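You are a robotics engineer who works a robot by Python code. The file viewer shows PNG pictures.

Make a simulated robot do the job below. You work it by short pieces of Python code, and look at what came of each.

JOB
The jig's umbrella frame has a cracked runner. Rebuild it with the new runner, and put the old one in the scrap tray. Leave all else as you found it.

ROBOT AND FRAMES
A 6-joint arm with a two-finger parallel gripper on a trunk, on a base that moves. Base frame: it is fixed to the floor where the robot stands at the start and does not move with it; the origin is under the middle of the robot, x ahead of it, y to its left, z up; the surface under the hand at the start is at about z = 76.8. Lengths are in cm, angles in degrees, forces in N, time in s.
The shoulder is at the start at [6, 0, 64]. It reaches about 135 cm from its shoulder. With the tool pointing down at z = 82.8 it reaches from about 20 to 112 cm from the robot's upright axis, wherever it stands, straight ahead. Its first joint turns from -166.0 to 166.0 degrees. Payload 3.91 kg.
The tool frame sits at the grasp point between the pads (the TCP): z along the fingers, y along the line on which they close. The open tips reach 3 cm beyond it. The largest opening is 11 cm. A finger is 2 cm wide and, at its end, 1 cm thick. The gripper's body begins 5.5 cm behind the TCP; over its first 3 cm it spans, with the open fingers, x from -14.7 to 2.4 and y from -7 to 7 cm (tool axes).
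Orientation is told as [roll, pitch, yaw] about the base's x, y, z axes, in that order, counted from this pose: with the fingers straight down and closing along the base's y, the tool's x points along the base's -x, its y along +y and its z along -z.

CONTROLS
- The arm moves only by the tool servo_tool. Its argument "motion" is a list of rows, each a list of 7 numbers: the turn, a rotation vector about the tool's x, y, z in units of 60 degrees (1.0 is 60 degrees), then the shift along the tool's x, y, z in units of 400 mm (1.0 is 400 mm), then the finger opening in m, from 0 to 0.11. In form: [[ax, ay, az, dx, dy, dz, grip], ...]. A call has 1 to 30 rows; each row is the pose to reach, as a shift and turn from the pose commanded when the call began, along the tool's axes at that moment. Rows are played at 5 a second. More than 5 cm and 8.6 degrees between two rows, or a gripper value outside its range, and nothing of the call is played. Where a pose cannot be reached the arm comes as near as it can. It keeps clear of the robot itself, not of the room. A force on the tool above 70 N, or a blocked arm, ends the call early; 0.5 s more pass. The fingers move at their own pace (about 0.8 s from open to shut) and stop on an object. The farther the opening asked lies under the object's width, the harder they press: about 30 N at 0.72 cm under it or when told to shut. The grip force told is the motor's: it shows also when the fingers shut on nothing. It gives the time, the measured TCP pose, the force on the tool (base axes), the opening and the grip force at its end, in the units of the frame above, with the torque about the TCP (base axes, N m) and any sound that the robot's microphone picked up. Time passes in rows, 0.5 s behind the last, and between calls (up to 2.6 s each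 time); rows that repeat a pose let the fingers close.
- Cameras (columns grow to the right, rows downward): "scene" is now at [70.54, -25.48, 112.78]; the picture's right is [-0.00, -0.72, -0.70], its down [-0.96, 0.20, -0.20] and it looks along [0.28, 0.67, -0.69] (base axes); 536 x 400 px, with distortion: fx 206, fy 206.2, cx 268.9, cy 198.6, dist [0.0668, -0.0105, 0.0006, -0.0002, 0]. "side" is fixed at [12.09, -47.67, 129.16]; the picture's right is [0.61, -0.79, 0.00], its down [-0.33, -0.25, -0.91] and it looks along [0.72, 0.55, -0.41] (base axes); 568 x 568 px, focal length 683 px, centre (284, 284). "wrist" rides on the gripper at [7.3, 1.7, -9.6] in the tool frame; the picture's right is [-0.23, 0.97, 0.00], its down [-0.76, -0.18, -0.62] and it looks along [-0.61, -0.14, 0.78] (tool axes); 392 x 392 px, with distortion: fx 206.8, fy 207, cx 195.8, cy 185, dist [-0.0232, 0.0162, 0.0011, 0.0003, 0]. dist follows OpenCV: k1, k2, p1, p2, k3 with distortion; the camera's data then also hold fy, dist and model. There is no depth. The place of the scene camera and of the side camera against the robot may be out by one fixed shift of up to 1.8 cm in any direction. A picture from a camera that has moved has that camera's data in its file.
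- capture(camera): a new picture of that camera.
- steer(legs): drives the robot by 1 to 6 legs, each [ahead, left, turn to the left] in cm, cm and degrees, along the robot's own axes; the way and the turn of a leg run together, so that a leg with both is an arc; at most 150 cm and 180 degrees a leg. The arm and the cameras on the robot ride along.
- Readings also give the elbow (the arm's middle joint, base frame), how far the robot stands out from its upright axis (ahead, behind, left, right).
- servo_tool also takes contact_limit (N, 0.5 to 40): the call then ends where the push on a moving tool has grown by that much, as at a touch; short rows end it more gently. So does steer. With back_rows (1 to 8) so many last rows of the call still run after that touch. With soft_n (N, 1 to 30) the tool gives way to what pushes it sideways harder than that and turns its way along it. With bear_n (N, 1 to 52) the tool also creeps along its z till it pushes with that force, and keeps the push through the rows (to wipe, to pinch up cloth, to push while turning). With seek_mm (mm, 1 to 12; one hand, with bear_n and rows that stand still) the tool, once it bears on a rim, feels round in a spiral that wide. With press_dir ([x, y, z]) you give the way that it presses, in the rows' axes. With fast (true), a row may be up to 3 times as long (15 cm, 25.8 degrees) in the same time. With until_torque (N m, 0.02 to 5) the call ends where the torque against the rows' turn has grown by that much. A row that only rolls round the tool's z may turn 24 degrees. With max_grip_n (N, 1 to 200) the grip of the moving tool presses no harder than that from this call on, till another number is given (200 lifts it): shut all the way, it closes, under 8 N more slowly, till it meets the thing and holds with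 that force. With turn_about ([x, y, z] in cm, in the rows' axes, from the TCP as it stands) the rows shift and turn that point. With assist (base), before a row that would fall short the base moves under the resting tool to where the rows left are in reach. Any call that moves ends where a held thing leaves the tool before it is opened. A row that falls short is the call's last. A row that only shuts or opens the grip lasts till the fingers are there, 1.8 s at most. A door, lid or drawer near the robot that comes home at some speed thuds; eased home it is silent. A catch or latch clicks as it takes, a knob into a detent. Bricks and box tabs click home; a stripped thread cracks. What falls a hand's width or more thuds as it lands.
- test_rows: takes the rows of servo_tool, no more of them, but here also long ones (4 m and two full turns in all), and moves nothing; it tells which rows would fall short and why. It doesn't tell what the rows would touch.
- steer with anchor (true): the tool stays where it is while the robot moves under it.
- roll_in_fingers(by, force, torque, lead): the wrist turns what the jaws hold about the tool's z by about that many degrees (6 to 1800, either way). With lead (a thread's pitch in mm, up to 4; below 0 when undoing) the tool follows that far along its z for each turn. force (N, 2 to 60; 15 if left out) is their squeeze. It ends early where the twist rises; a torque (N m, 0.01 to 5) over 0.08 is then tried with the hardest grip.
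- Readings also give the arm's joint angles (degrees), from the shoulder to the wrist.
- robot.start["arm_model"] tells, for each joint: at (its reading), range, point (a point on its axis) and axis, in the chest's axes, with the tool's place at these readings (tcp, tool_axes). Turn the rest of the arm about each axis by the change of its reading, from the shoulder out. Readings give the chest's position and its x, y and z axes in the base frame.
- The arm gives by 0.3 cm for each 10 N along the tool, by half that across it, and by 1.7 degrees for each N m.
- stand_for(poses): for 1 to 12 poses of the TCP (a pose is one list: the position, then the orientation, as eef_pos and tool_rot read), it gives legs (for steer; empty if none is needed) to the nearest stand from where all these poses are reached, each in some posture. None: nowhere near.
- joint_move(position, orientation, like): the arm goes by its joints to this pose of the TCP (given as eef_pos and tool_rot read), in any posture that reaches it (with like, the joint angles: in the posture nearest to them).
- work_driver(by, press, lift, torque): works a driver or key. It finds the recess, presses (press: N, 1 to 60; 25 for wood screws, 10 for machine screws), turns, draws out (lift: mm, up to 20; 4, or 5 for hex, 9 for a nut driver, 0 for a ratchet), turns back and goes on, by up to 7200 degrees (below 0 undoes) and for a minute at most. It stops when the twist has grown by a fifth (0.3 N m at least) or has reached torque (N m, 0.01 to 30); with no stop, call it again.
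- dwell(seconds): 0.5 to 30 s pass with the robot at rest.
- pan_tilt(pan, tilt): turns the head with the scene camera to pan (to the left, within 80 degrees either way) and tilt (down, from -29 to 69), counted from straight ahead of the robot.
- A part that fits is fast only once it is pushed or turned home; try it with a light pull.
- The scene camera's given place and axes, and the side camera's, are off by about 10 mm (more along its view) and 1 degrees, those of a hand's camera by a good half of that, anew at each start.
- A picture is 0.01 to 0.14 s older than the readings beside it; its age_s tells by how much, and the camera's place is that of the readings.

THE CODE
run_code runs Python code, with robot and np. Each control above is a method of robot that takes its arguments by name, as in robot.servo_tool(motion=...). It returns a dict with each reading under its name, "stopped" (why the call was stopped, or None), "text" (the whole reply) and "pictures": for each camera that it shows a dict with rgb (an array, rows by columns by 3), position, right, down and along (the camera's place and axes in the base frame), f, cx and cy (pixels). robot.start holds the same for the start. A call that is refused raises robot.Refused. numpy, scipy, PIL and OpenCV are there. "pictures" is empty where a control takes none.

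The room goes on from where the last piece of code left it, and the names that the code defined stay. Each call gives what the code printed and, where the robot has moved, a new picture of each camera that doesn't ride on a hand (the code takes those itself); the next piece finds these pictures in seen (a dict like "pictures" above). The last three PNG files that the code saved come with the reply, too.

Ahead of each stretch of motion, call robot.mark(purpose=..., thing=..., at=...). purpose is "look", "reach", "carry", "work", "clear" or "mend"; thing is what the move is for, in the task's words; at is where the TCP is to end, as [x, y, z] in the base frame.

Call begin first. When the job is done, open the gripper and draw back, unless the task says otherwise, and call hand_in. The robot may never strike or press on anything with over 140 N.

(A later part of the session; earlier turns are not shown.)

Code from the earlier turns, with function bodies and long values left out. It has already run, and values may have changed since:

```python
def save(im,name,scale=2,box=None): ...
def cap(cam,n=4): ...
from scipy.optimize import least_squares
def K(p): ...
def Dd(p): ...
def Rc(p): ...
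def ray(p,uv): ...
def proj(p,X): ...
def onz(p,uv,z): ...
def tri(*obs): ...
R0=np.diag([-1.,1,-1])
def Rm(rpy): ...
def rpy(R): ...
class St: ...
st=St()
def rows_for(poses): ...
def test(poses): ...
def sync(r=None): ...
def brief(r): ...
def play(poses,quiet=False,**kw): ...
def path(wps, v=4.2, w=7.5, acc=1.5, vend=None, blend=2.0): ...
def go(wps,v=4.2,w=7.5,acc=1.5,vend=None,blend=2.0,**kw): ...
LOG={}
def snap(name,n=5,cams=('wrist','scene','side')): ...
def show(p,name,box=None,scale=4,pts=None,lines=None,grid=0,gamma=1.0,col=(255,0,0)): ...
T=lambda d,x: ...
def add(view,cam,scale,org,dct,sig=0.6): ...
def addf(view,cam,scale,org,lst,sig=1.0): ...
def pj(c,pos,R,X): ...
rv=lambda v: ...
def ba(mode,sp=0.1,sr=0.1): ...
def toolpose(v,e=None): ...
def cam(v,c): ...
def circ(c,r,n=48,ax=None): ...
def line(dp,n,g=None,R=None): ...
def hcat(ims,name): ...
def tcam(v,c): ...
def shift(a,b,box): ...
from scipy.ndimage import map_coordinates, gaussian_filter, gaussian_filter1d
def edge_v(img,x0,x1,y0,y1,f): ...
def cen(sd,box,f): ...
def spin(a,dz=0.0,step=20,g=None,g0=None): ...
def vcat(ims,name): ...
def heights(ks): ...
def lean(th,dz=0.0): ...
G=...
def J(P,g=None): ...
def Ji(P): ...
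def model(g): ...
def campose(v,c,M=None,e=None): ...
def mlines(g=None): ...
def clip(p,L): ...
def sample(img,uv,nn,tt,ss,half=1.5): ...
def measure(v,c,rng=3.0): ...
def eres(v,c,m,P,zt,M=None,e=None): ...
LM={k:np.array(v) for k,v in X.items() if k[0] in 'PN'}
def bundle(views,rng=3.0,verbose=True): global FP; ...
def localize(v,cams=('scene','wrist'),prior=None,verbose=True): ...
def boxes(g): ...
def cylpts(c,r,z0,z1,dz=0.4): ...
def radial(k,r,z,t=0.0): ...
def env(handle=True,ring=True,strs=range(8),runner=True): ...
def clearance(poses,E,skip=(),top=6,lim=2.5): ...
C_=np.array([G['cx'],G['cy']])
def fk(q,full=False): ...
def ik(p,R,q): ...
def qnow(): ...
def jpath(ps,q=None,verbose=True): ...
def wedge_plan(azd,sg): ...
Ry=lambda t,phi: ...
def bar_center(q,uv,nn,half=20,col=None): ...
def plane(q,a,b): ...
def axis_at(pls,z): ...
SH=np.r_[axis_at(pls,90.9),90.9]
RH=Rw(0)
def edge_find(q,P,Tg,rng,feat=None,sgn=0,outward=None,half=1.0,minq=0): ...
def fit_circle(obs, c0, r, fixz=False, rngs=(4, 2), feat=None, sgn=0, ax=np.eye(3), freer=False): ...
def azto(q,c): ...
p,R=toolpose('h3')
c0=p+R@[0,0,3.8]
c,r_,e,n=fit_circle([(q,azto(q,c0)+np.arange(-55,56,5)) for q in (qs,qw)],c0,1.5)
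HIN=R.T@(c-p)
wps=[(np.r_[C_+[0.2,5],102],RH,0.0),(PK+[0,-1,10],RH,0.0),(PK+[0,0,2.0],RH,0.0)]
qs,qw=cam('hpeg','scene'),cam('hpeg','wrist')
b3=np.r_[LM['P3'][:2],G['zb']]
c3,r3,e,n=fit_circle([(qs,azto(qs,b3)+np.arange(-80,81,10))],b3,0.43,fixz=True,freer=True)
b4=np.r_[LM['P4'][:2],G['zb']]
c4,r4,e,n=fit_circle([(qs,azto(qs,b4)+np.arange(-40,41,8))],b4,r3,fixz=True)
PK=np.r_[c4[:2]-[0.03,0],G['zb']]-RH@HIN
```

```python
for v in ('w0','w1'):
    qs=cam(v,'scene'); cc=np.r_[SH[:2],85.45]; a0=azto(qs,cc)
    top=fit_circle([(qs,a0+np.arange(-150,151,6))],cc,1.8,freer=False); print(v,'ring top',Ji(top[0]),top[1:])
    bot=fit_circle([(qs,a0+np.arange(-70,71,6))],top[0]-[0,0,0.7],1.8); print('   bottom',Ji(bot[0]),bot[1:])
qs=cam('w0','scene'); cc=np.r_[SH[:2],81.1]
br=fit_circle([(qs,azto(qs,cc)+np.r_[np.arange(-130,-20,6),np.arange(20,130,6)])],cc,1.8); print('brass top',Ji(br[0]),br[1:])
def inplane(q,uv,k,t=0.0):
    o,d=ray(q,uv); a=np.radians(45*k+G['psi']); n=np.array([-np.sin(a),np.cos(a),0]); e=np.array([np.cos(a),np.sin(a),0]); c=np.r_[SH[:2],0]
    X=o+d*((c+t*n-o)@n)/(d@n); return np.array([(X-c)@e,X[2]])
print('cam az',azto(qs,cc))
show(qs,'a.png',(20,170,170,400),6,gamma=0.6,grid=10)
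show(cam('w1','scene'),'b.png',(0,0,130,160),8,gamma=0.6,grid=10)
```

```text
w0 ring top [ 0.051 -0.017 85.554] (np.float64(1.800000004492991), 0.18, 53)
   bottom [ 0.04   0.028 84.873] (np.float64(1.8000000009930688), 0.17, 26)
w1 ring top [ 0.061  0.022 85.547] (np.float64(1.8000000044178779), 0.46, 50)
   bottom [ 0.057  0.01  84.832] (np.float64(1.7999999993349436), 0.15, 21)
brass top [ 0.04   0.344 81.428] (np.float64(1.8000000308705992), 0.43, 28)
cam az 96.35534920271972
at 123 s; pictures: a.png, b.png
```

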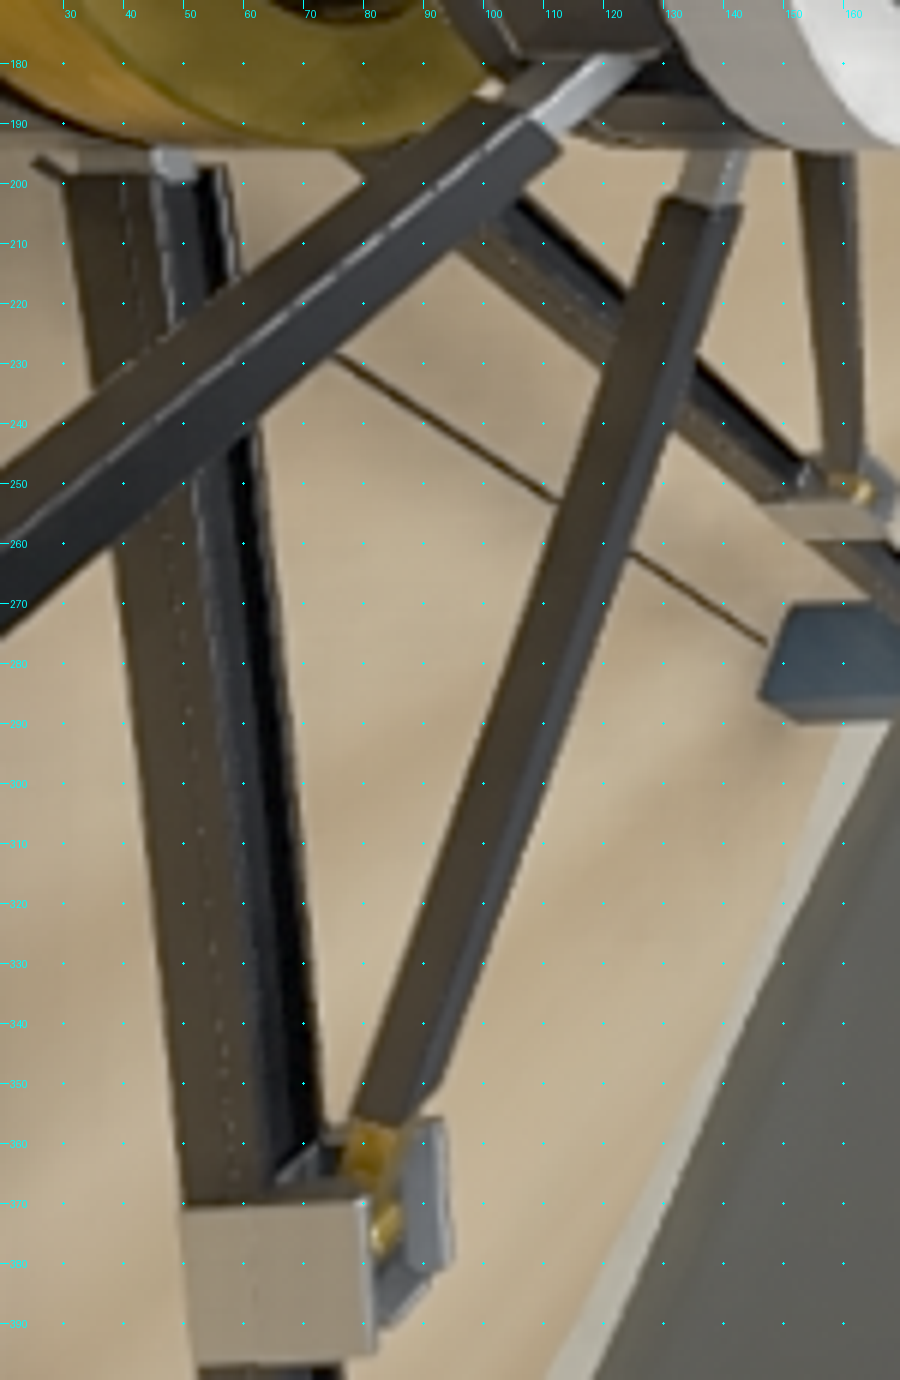

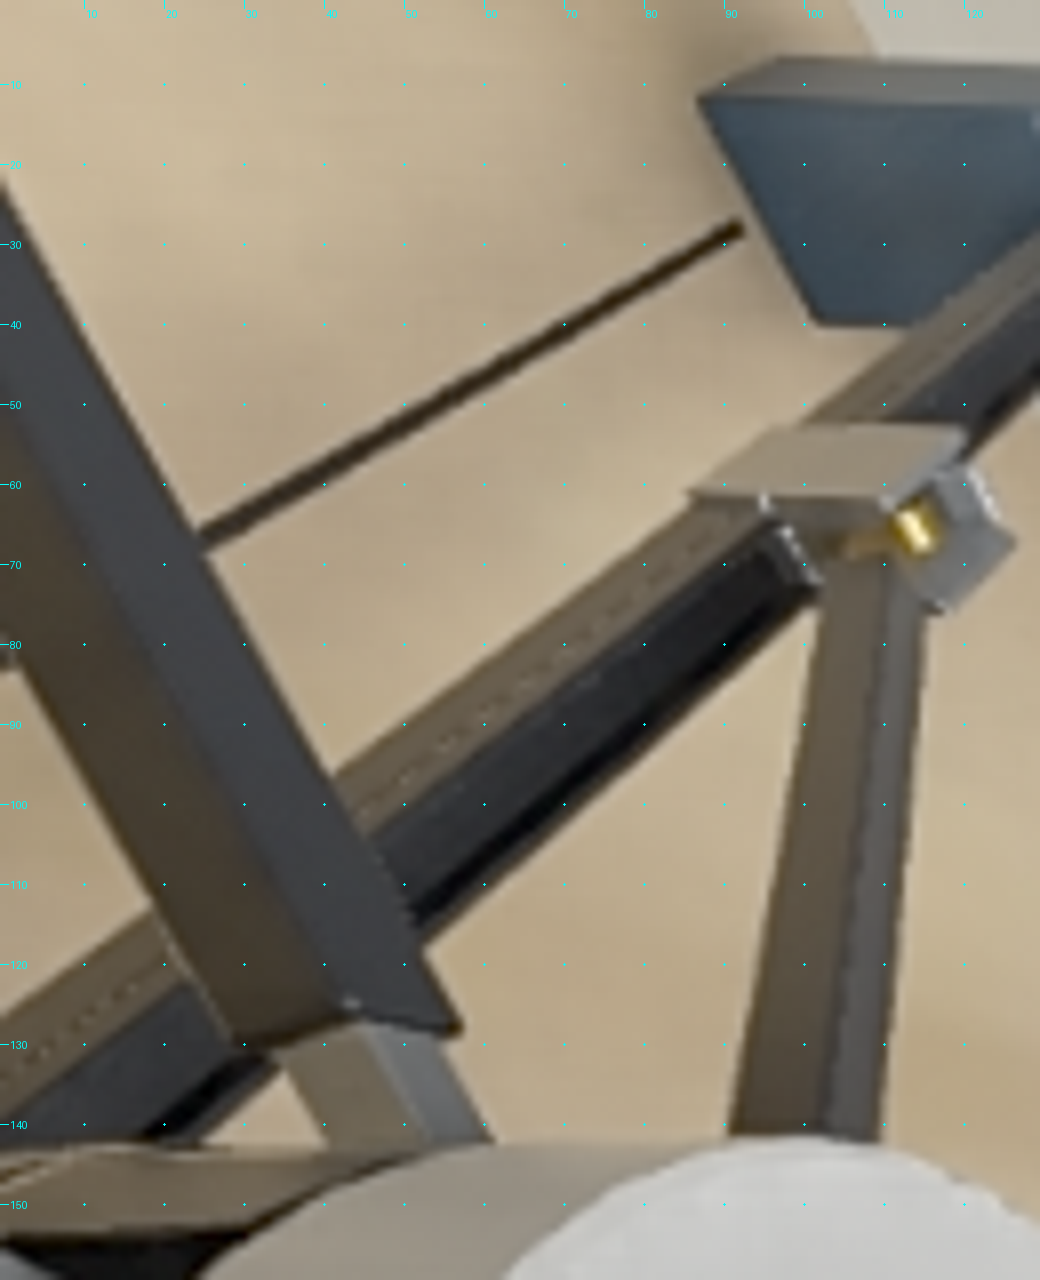

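```python
qs=cam('w0','scene')
for n,uv,t in [('in bot',(129.5,202.5),-.2),('in top',(137.5,203.5),-.2),('in top far',(143,203.5),.2),('out bot',(78,355.5),-.2),('out top',(86.5,357),-.2),('out top far',(93,350),.2),('eye top',(84,374),0),('clevis in top',(80,369),-.4),('clevis out top',(82,395),-.4),('clevis in bot',(49.5,371),-.4)]: print(n,inplane(qs,uv,4,t))
def gpose(c,yaw,th,xt,zt):
    R=rv([0,0,yaw])@rv([0,th,0])@R0; return np.array(c,float)-R@np.array([xt,0,zt]),R
YR=45+G['psi']; ZR=85.14
pR,RR=gpose([*SH[:2],ZR],YR,28,-0.55,3.0); eR=np.array([np.cos(np.radians(YR)),np.sin(np.radians(YR)),0])
E=env(handle=False); E['hpeg']=cylpts(LM['P4'],1.5,76.8,81.7)
wps=[(st.p+[0,0,5.5],RH,0.048),(pR+5*eR+[0,4,7],rv([0,0,-4])@gpose([0,0,0],YR,24,0,0)[1],0.052),(pR+1.5*eR+[0,0,3.2],RR,0.052),(pR+[0,0,1.6],RR,0.052)]
ps=path(wps,blend=3); print(len(ps)); clearance(ps,E); jpath(ps); clearance([(pR,RR,0.05),(pR,RR,0.035)],E,top=10)
```

```text
in bot [ 2.128 83.785]
in top [ 2.17 84.1 ]
in top far [ 2.229 84.074]
out bot [ 8.849 81.225]
out top [ 8.935 81.573]
out top far [ 8.979 81.504]
eye top [ 9.928 81.23 ]
clevis in top [ 9.283 81.461]
clevis out top [10.485 81.468]
clevis in bot [ 9.318 80.218]
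12
clear: [((0.74, 0), ('F+', 'hpeg')), ((0.74, 0), ('f+', 'hpeg')), ((0.8, 0), ('F-', 'hpeg')), ((0.8, 0), ('f-', 'hpeg')), ((0.93, 11), ('body', 'shaft')), ((1.13, 0), ('f+', 'bench'))]
q end [ -1.  17.  90. -19.  94. -42.] margin [146.  98.  48. 145.  16. 130.] maxstep [2. 1. 3. 4. 6. 6.] min|q5| 65.0
clear: [((-0.1, 1), ('f+', 'ring')), ((0.0, 1), ('f-', 'ring')), ((0.35, 1), ('f+', 'runner')), ((0.36, 1), ('f-', 'runner')), ((0.67, 1), ('f+', 's3')), ((0.67, 1), ('f-', 's7')), ((0.93, 1), ('body', 'shaft')), ((1.07, 1), ('f+', 's2')), ((1.12, 1), ('F+', 'runner')), ((1.12, 1), ('f-', 's0'))]
at 123 s; pictures: none, as the robot has not moved
```

```python
robot.mark(purpose='reach',thing='white ring on the runner',at=pR.tolist())
r=go(wps,blend=3,vend=0.7)
d=snap('r0',6); localize('r0')
qs,qw=cam('r0','scene'),cam('r0','wrist'); cc=np.r_[SH[:2],85.55]
L=[circ(cc,1.8),circ(cc-[0,0,.7],1.8),circ(np.r_[SH[:2],87.6],0.78)]
show(qs,'a.png',scale=2.5,gamma=0.7,lines=L); show(qw,'b.png',(80,30,330,250),scale=4,lines=L)
```

```text
t 126.3 pos [74.47, -4.98, 89.91] rot [0.3, 28.2, 45.6] F [0.1, 0.0, 0.4] T [0.03, 0.0, 0.0] gap 5.11 gf 0.0 stop None
   | joints allow a turn about the tool's z of: [210.0, -130.0]
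loc r0 e [ 0.    -0.024 -0.013 -0.053 -0.151 -0.053] sd [0.026 0.018 0.01  0.028 0.044 0.058] [('scene', 56, 0.19), ('wrist', 56, 0.14)] 
   true [74.47  -5.004 89.897] [ 0.135 28.132 45.469] cmd [74.435 -4.895 89.647] [-0.    28.    45.479]
at 126 s; pictures: scene, side, a.png, b.png
```

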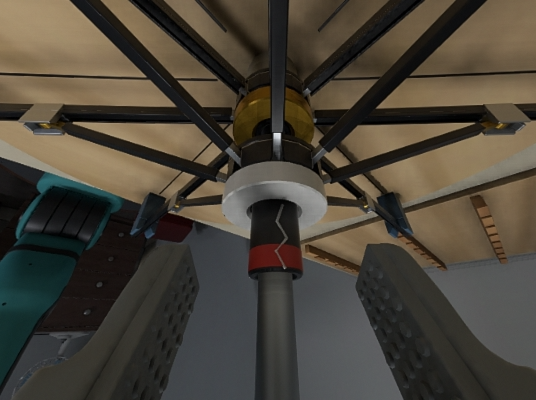

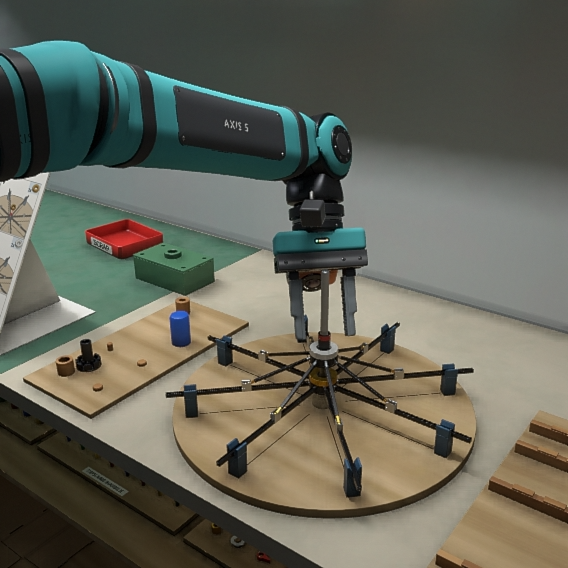

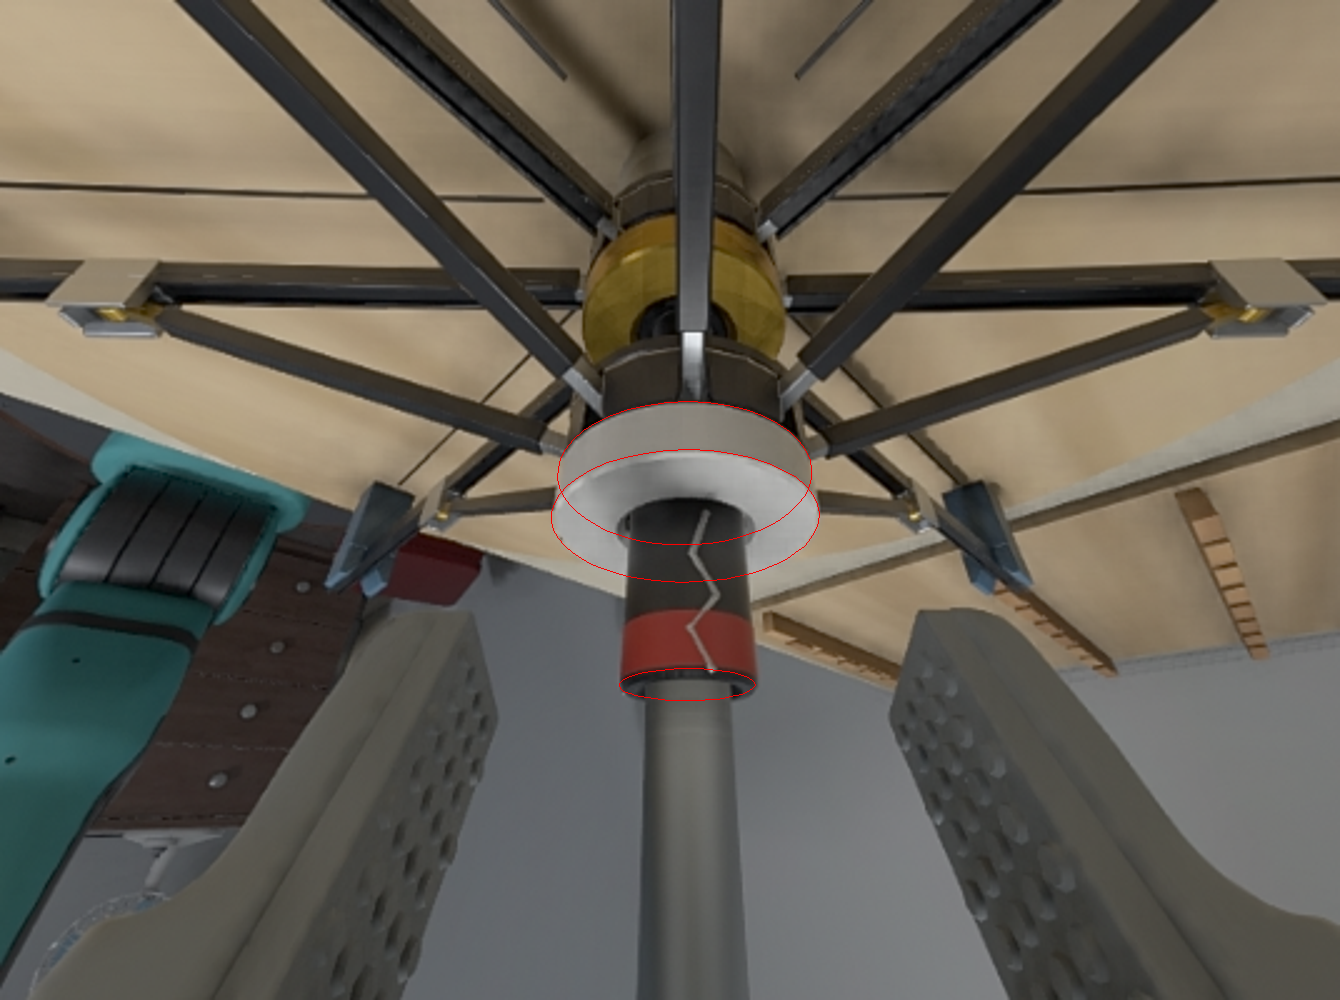

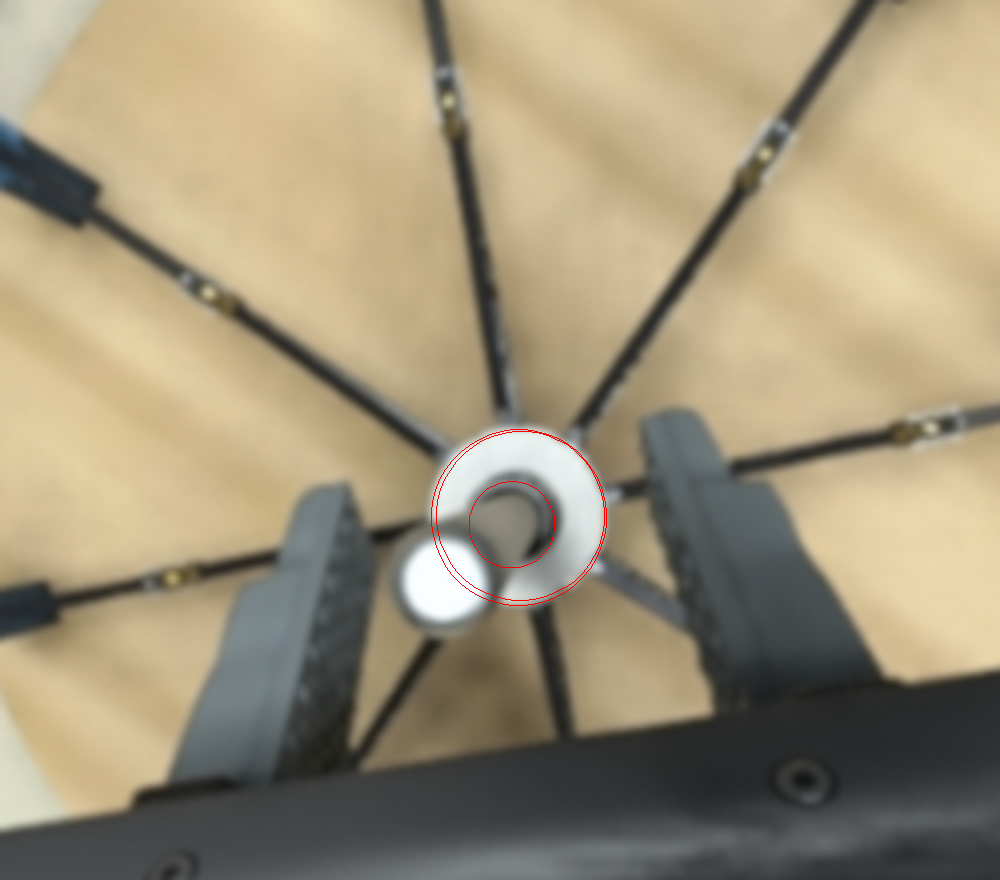

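```python
st.p,st.R=toolpose('r0')
r=play(path([(pR,RR,0.046)],v=0.9,acc=0.5)+[(pR,RR,0.0)])
d=snap('r1',6); localize('r1')
robot.mark(purpose='work',thing='white ring (pull it off the runner)',at=(pR+[0,0,0.5]).tolist())
r=play(line((0,0,0.5),4)+[(st.p+[0,0,0.5],st.R,0.0)]*2)
d=snap('r2',6); localize('r2')
vcat([show(cam(k,'scene'),None,(0,40,536,300),2.6,gamma=0.7) for k in ('r1','r2')],'a.png')
hcat([show(LOG[k]['side'],None,(230,300,420,440),4,gamma=0.7) for k in ('r1','r2')],'b.png')
```

```text
t 128.4 pos [74.43, -4.77, 88.05] rot [-0.4, 28.2, 45.2] F [-0.3, -0.9, 1.6] T [-0.06, 0.0, 0.01] gap 3.48 gf 30.3 stop None
   | joints allow a turn about the tool's z of: [210.0, -130.0]
loc r1 e [-0.039 -0.071  0.02  -0.042  0.032 -0.055] sd [0.03  0.015 0.011 0.021 0.056 0.091] [('scene', 36, 0.28), ('wrist', 44, 0.14)] 
   true [74.391 -4.841 88.07 ] [-0.408 28.252 45.141] cmd [74.435 -4.895 88.047] [-0.    28.    45.479]
t 129.9 pos [74.41, -4.93, 88.54] rot [-0.3, 28.2, 45.4] F [-0.8, -0.7, -1.8] T [0.03, -0.01, 0.03] gap 3.48 gf 30.2 stop None
   | mean force: [-0.18, -0.53, -1.86]
   | joints allow a turn about the tool's z of: [210.0, -130.0]
loc r2 e [-0.014  0.079 -0.129  0.016 -0.024 -0.124] sd [0.03  0.016 0.011 0.021 0.056 0.1  ] [('scene', 37, 0.26), ('wrist', 45, 0.22)] 
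   true [74.396 -4.851 88.411] [-0.306 28.172 45.273] cmd [74.435 -4.895 88.547] [-0.    28.    45.479]
at 130 s; pictures: scene, side, a.png, b.png
```

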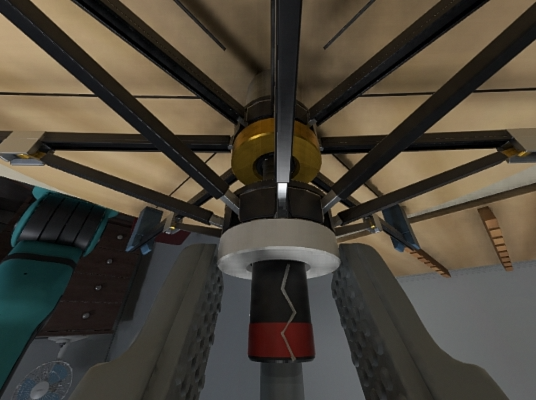

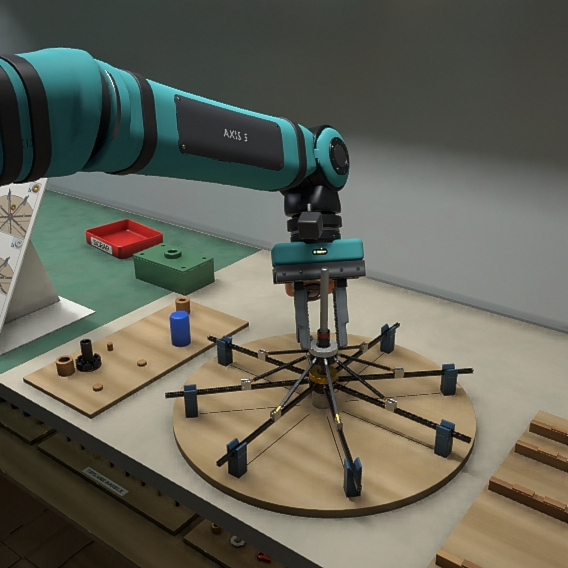

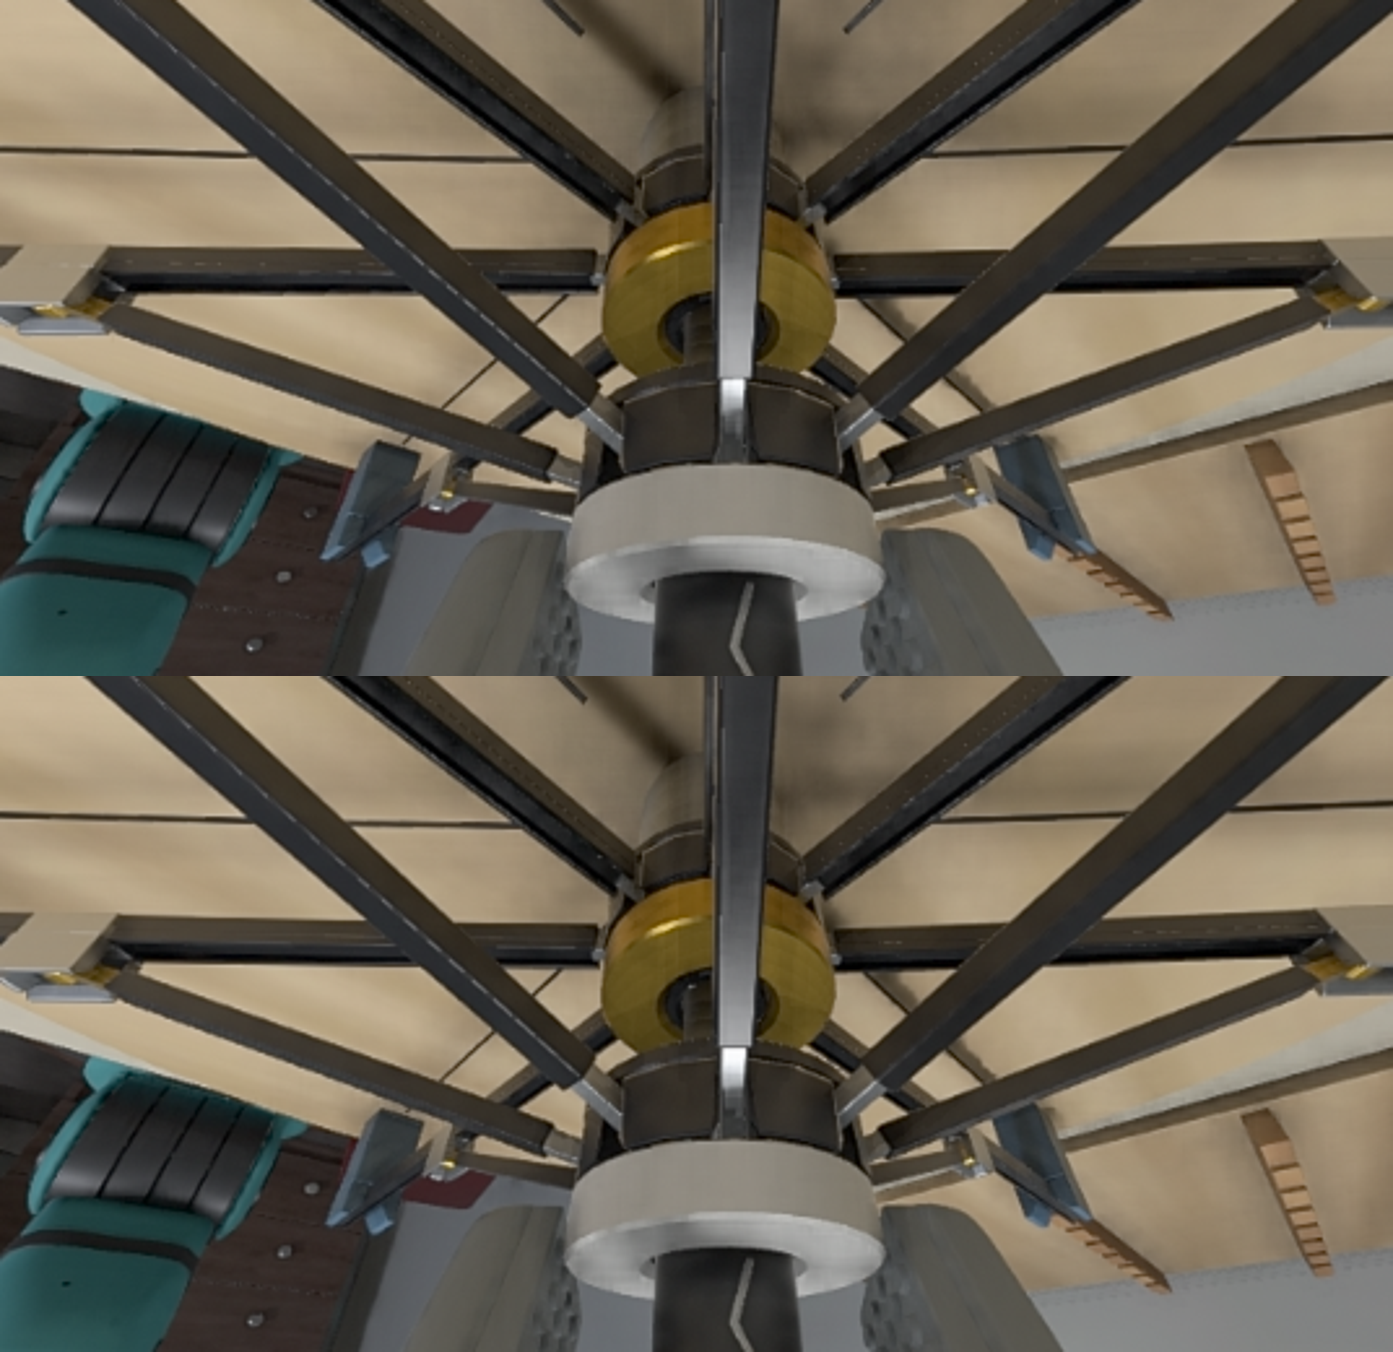

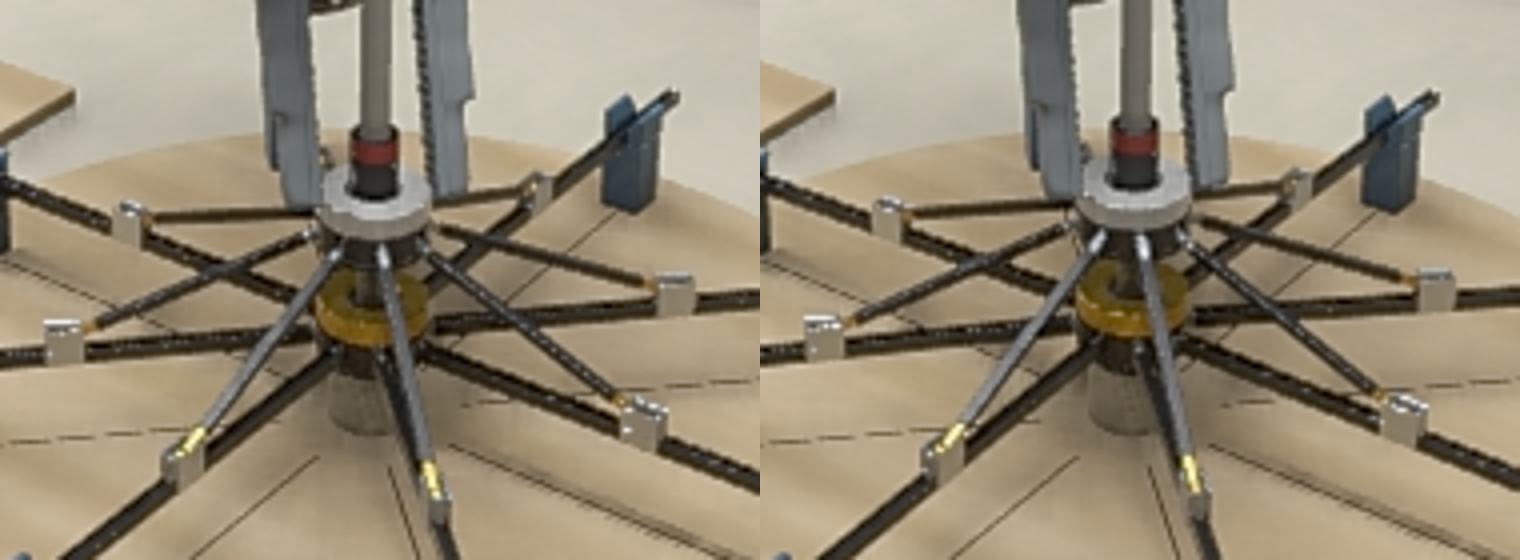

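```python
robot.mark(purpose='work',thing='white ring (pry it off the runner)',at=(st.p+0.5*RR[:,1]).tolist())
pb=st.p.copy(); yv=RR[:,1]
for s_ in (0.25,0.4,0.55,0.7):
    r=play([(pb+s_*yv,RR,0.0)]*3)
    F=np.array(r['mean force']) if 'mean force' in r else np.array(r['contact_force'])
    if 'heard' in r['text'] or abs(F@yv)>7: break
d=snap('r3',6); localize('r3')
vcat([show(cam(k,'scene'),None,(0,40,536,400),2.2,gamma=0.7) for k in ('r2','r3')],'a.png')
hcat([show(LOG[k]['side'],None,(270,260,380,420),6,gamma=0.7) for k in ('r2','r3')],'b.png')
```

```text
t 130.6 pos [74.21, -4.74, 88.49] rot [-1.0, 28.0, 45.1] F [2.7, -2.4, -2.1] T [-0.18, -0.25, 0.02] gap 3.48 gf 29.6 stop None
   | mean force: [2.5, -1.83, -2.45]
   | joints allow a turn about the tool's z of: [210.0, -130.0]
t 131.3 pos [74.2, -4.72, 88.51] rot [-1.2, 28.2, 45.0] F [3.5, -3.6, -2.0] T [-0.29, -0.31, 0.06] gap 3.47 gf 29.4 stop None
   | mean force: [3.61, -3.12, -2.23]
   | joints allow a turn about the tool's z of: [210.0, -130.0]
t 132.0 pos [74.13, -4.51, 88.5] rot [-1.5, 28.2, 44.9] F [3.1, -4.5, -0.3] T [-0.36, -0.36, 0.09] gap 3.47 gf 29.9 stop None
   | mean force: [4.14, -4.6, 0.03]
   | joints allow a turn about the tool's z of: [210.0, -130.0]
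t 132.8 pos [73.91, -4.41, 88.59] rot [-1.5, 28.2, 44.9] F [5.2, -4.7, 0.3] T [-0.45, -0.36, 0.1] gap 3.47 gf 29.7 stop None
   | mean force: [4.55, -5.43, 0.03]
   | joints allow a turn about the tool's z of: [210.0, -130.0]
loc r3 e [ 0.04  -0.143 -0.078  0.003 -0.045 -0.039] sd [0.028 0.016 0.011 0.02  0.053 0.087] [('scene', 38, 0.23), ('wrist', 49, 0.21)] 
   true [73.95  -4.553 88.512] [-1.534 28.166 44.845] cmd [73.936 -4.404 88.547] [-0.    28.    45.479]
at 133 s; pictures: scene, side, a.png, b.png
```

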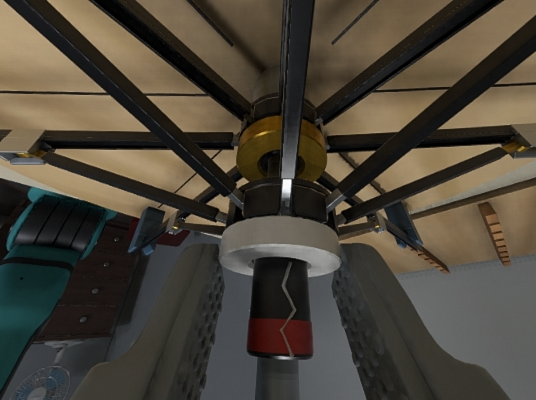

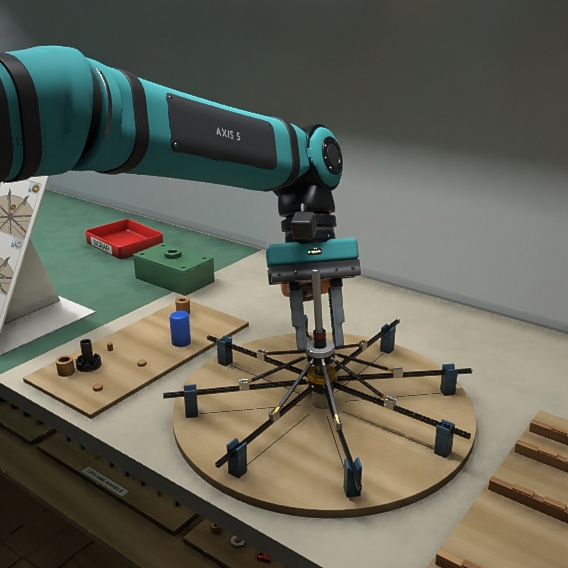

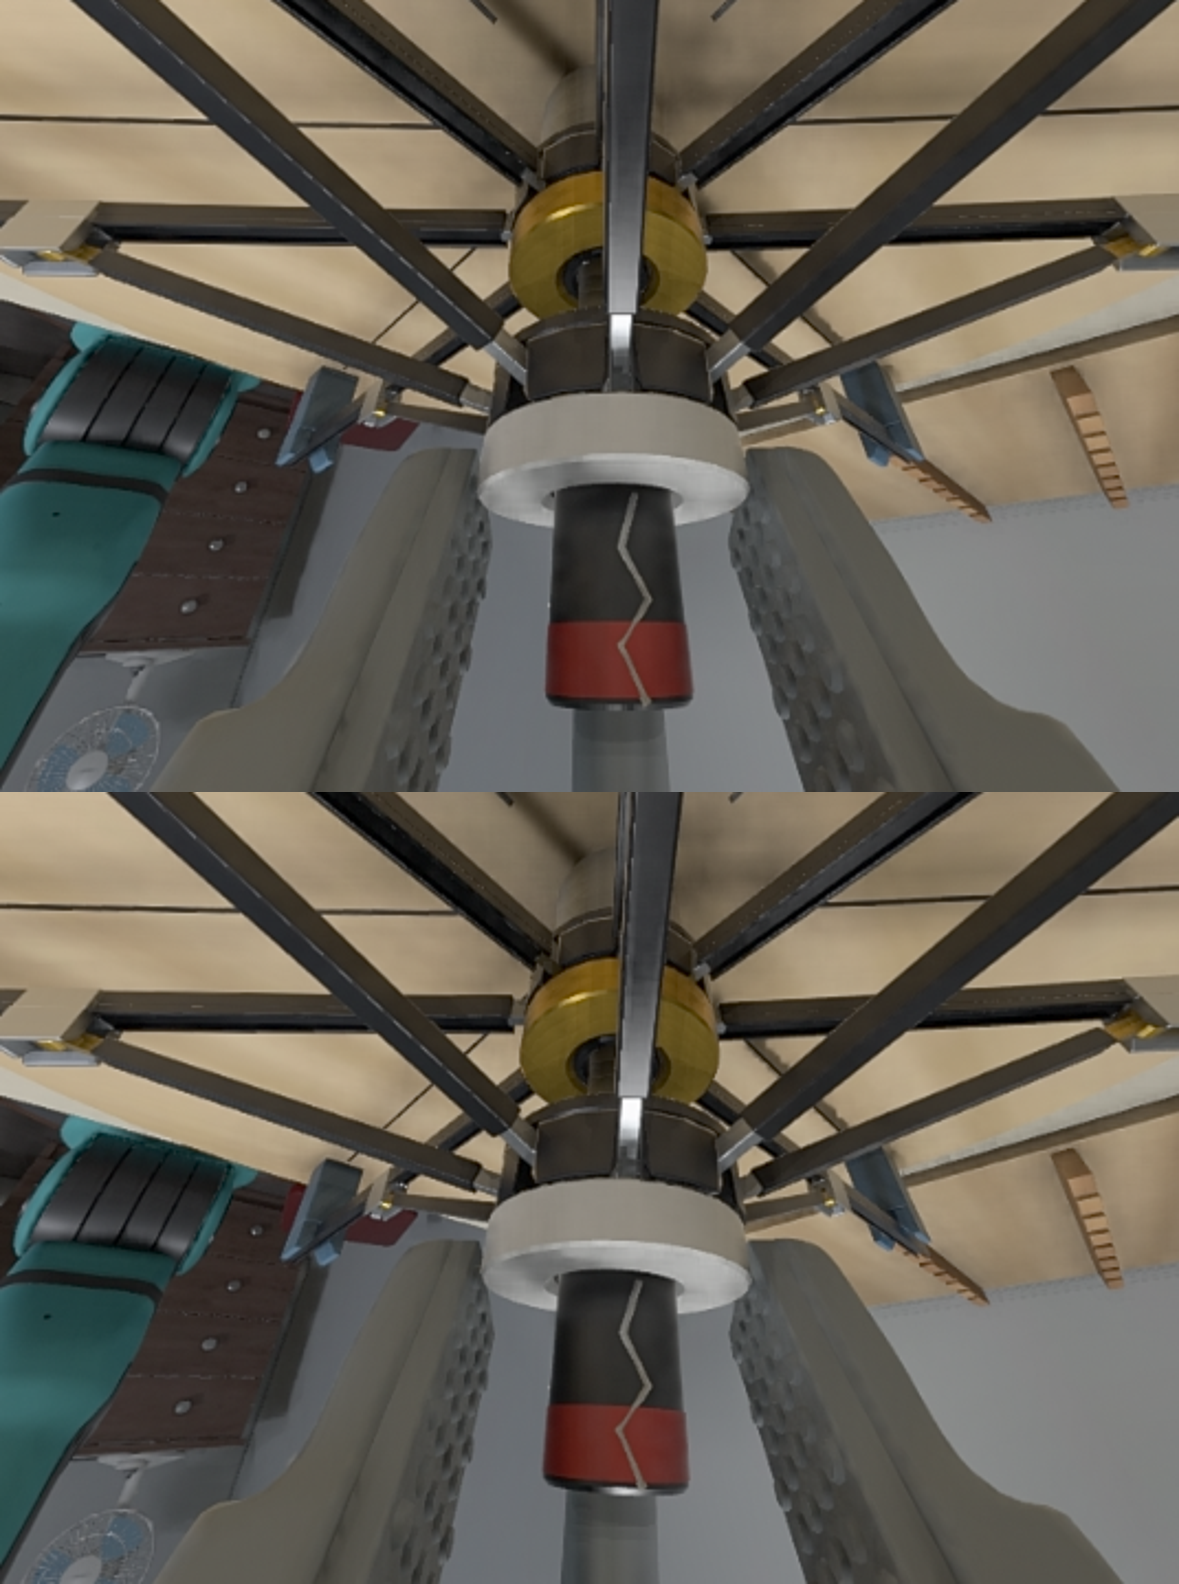

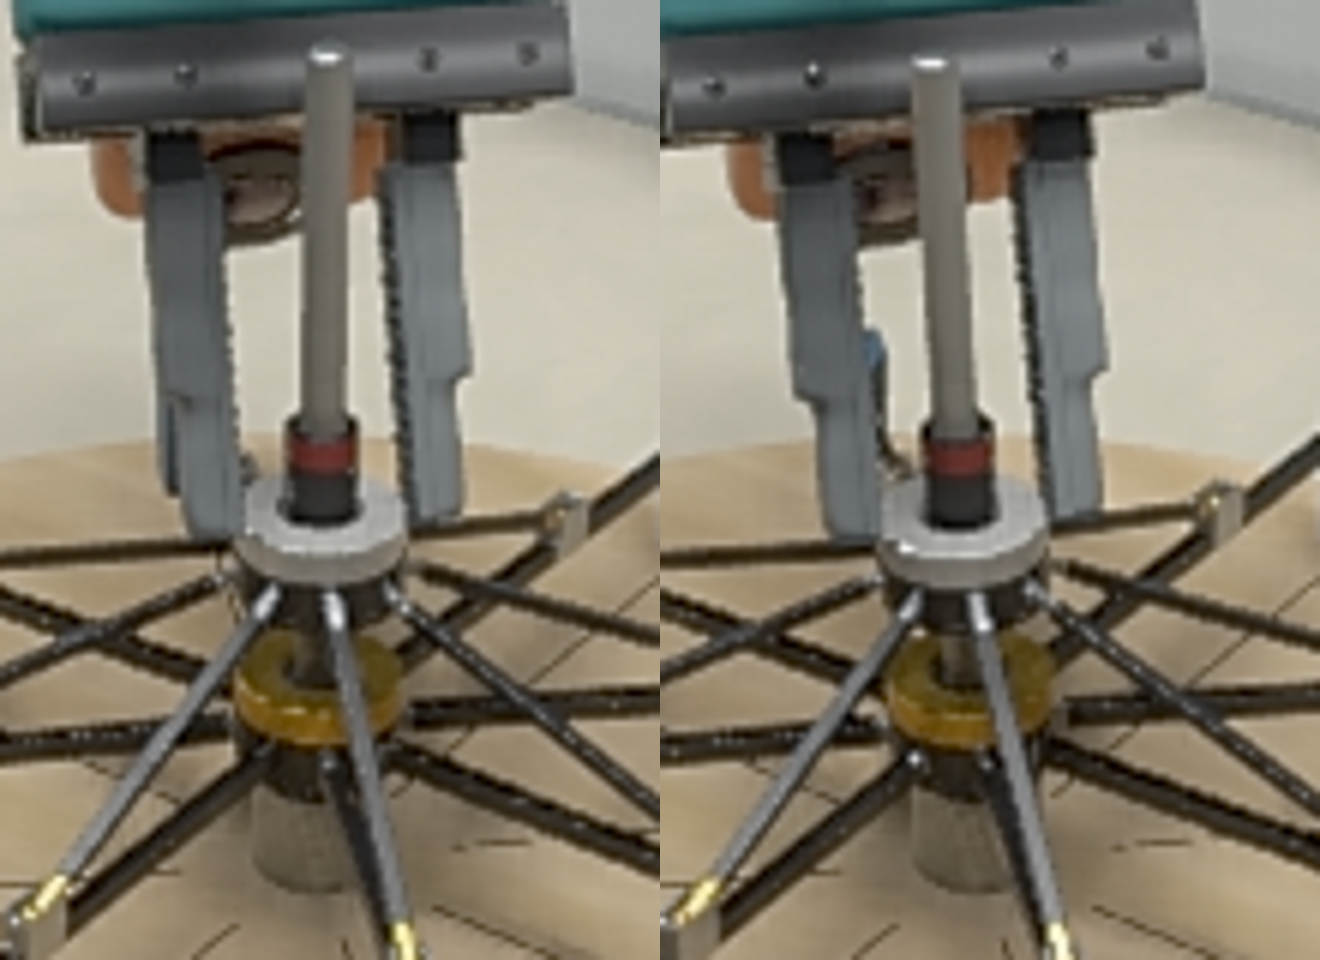

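```python
for i in range(4):
    r=play([(st.p+[0,0,0.15],RR,0.0)]*3)
    if 'heard' in r['text']: break
d=snap('r4',6); localize('r4')
vcat([show(cam(k,'scene'),None,(0,40,536,400),2.2,gamma=0.7) for k in ('r3','r4')],'a.png')
hcat([show(LOG[k]['side'],None,(270,260,380,420),6,gamma=0.7) for k in ('r3','r4')],'b.png')
```

```text
t 133.5 pos [73.89, -4.42, 88.62] rot [-1.3, 28.1, 45.0] F [3.5, -4.5, -1.9] T [-0.28, -0.29, 0.06] gap 3.47 gf 29.7 stop None
   | mean force: [4.4, -4.61, -2.22]
   | joints allow a turn about the tool's z of: [210.0, -130.0]
t 134.1 pos [73.95, -4.44, 88.51] rot [-1.0, 28.2, 45.1] F [2.9, -4.0, -3.6] T [-0.31, -0.23, 0.09] gap 3.47 gf 29.9 stop None
   | mean force: [2.82, -3.9, -4.04]
   | joints allow a turn about the tool's z of: [210.0, -130.0]
t 134.8 pos [73.89, -4.29, 88.78] rot [-1.2, 28.2, 45.0] F [3.4, -3.6, -3.4] T [-0.32, -0.33, 0.07] gap 3.47 gf 30.2 stop None
   | mean force: [3.49, -3.64, -4.11]
   | joints allow a turn about the tool's z of: [210.0, -130.0]
t 135.6 pos [73.82, -4.47, 88.87] rot [-1.1, 28.1, 45.0] F [3.5, -2.2, -2.8] T [-0.29, -0.28, 0.03] gap 3.47 gf 29.4 stop None
   | mean force: [3.15, -3.13, -3.61]
   | joints allow a turn about the tool's z of: [210.0, -130.0]
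loc r4 e [ 0.077 -0.012  0.101 -0.018 -0.029 -0.011] sd [0.03  0.015 0.01  0.02  0.055 0.086] [('scene', 39, 0.21), ('wrist', 50, 0.17)] 
   true [73.897 -4.482 88.971] [-1.138 28.093 44.971] cmd [73.936 -4.404 89.147] [-0.    28.    45.479]
at 136 s; pictures: scene, side, a.png, b.png
```

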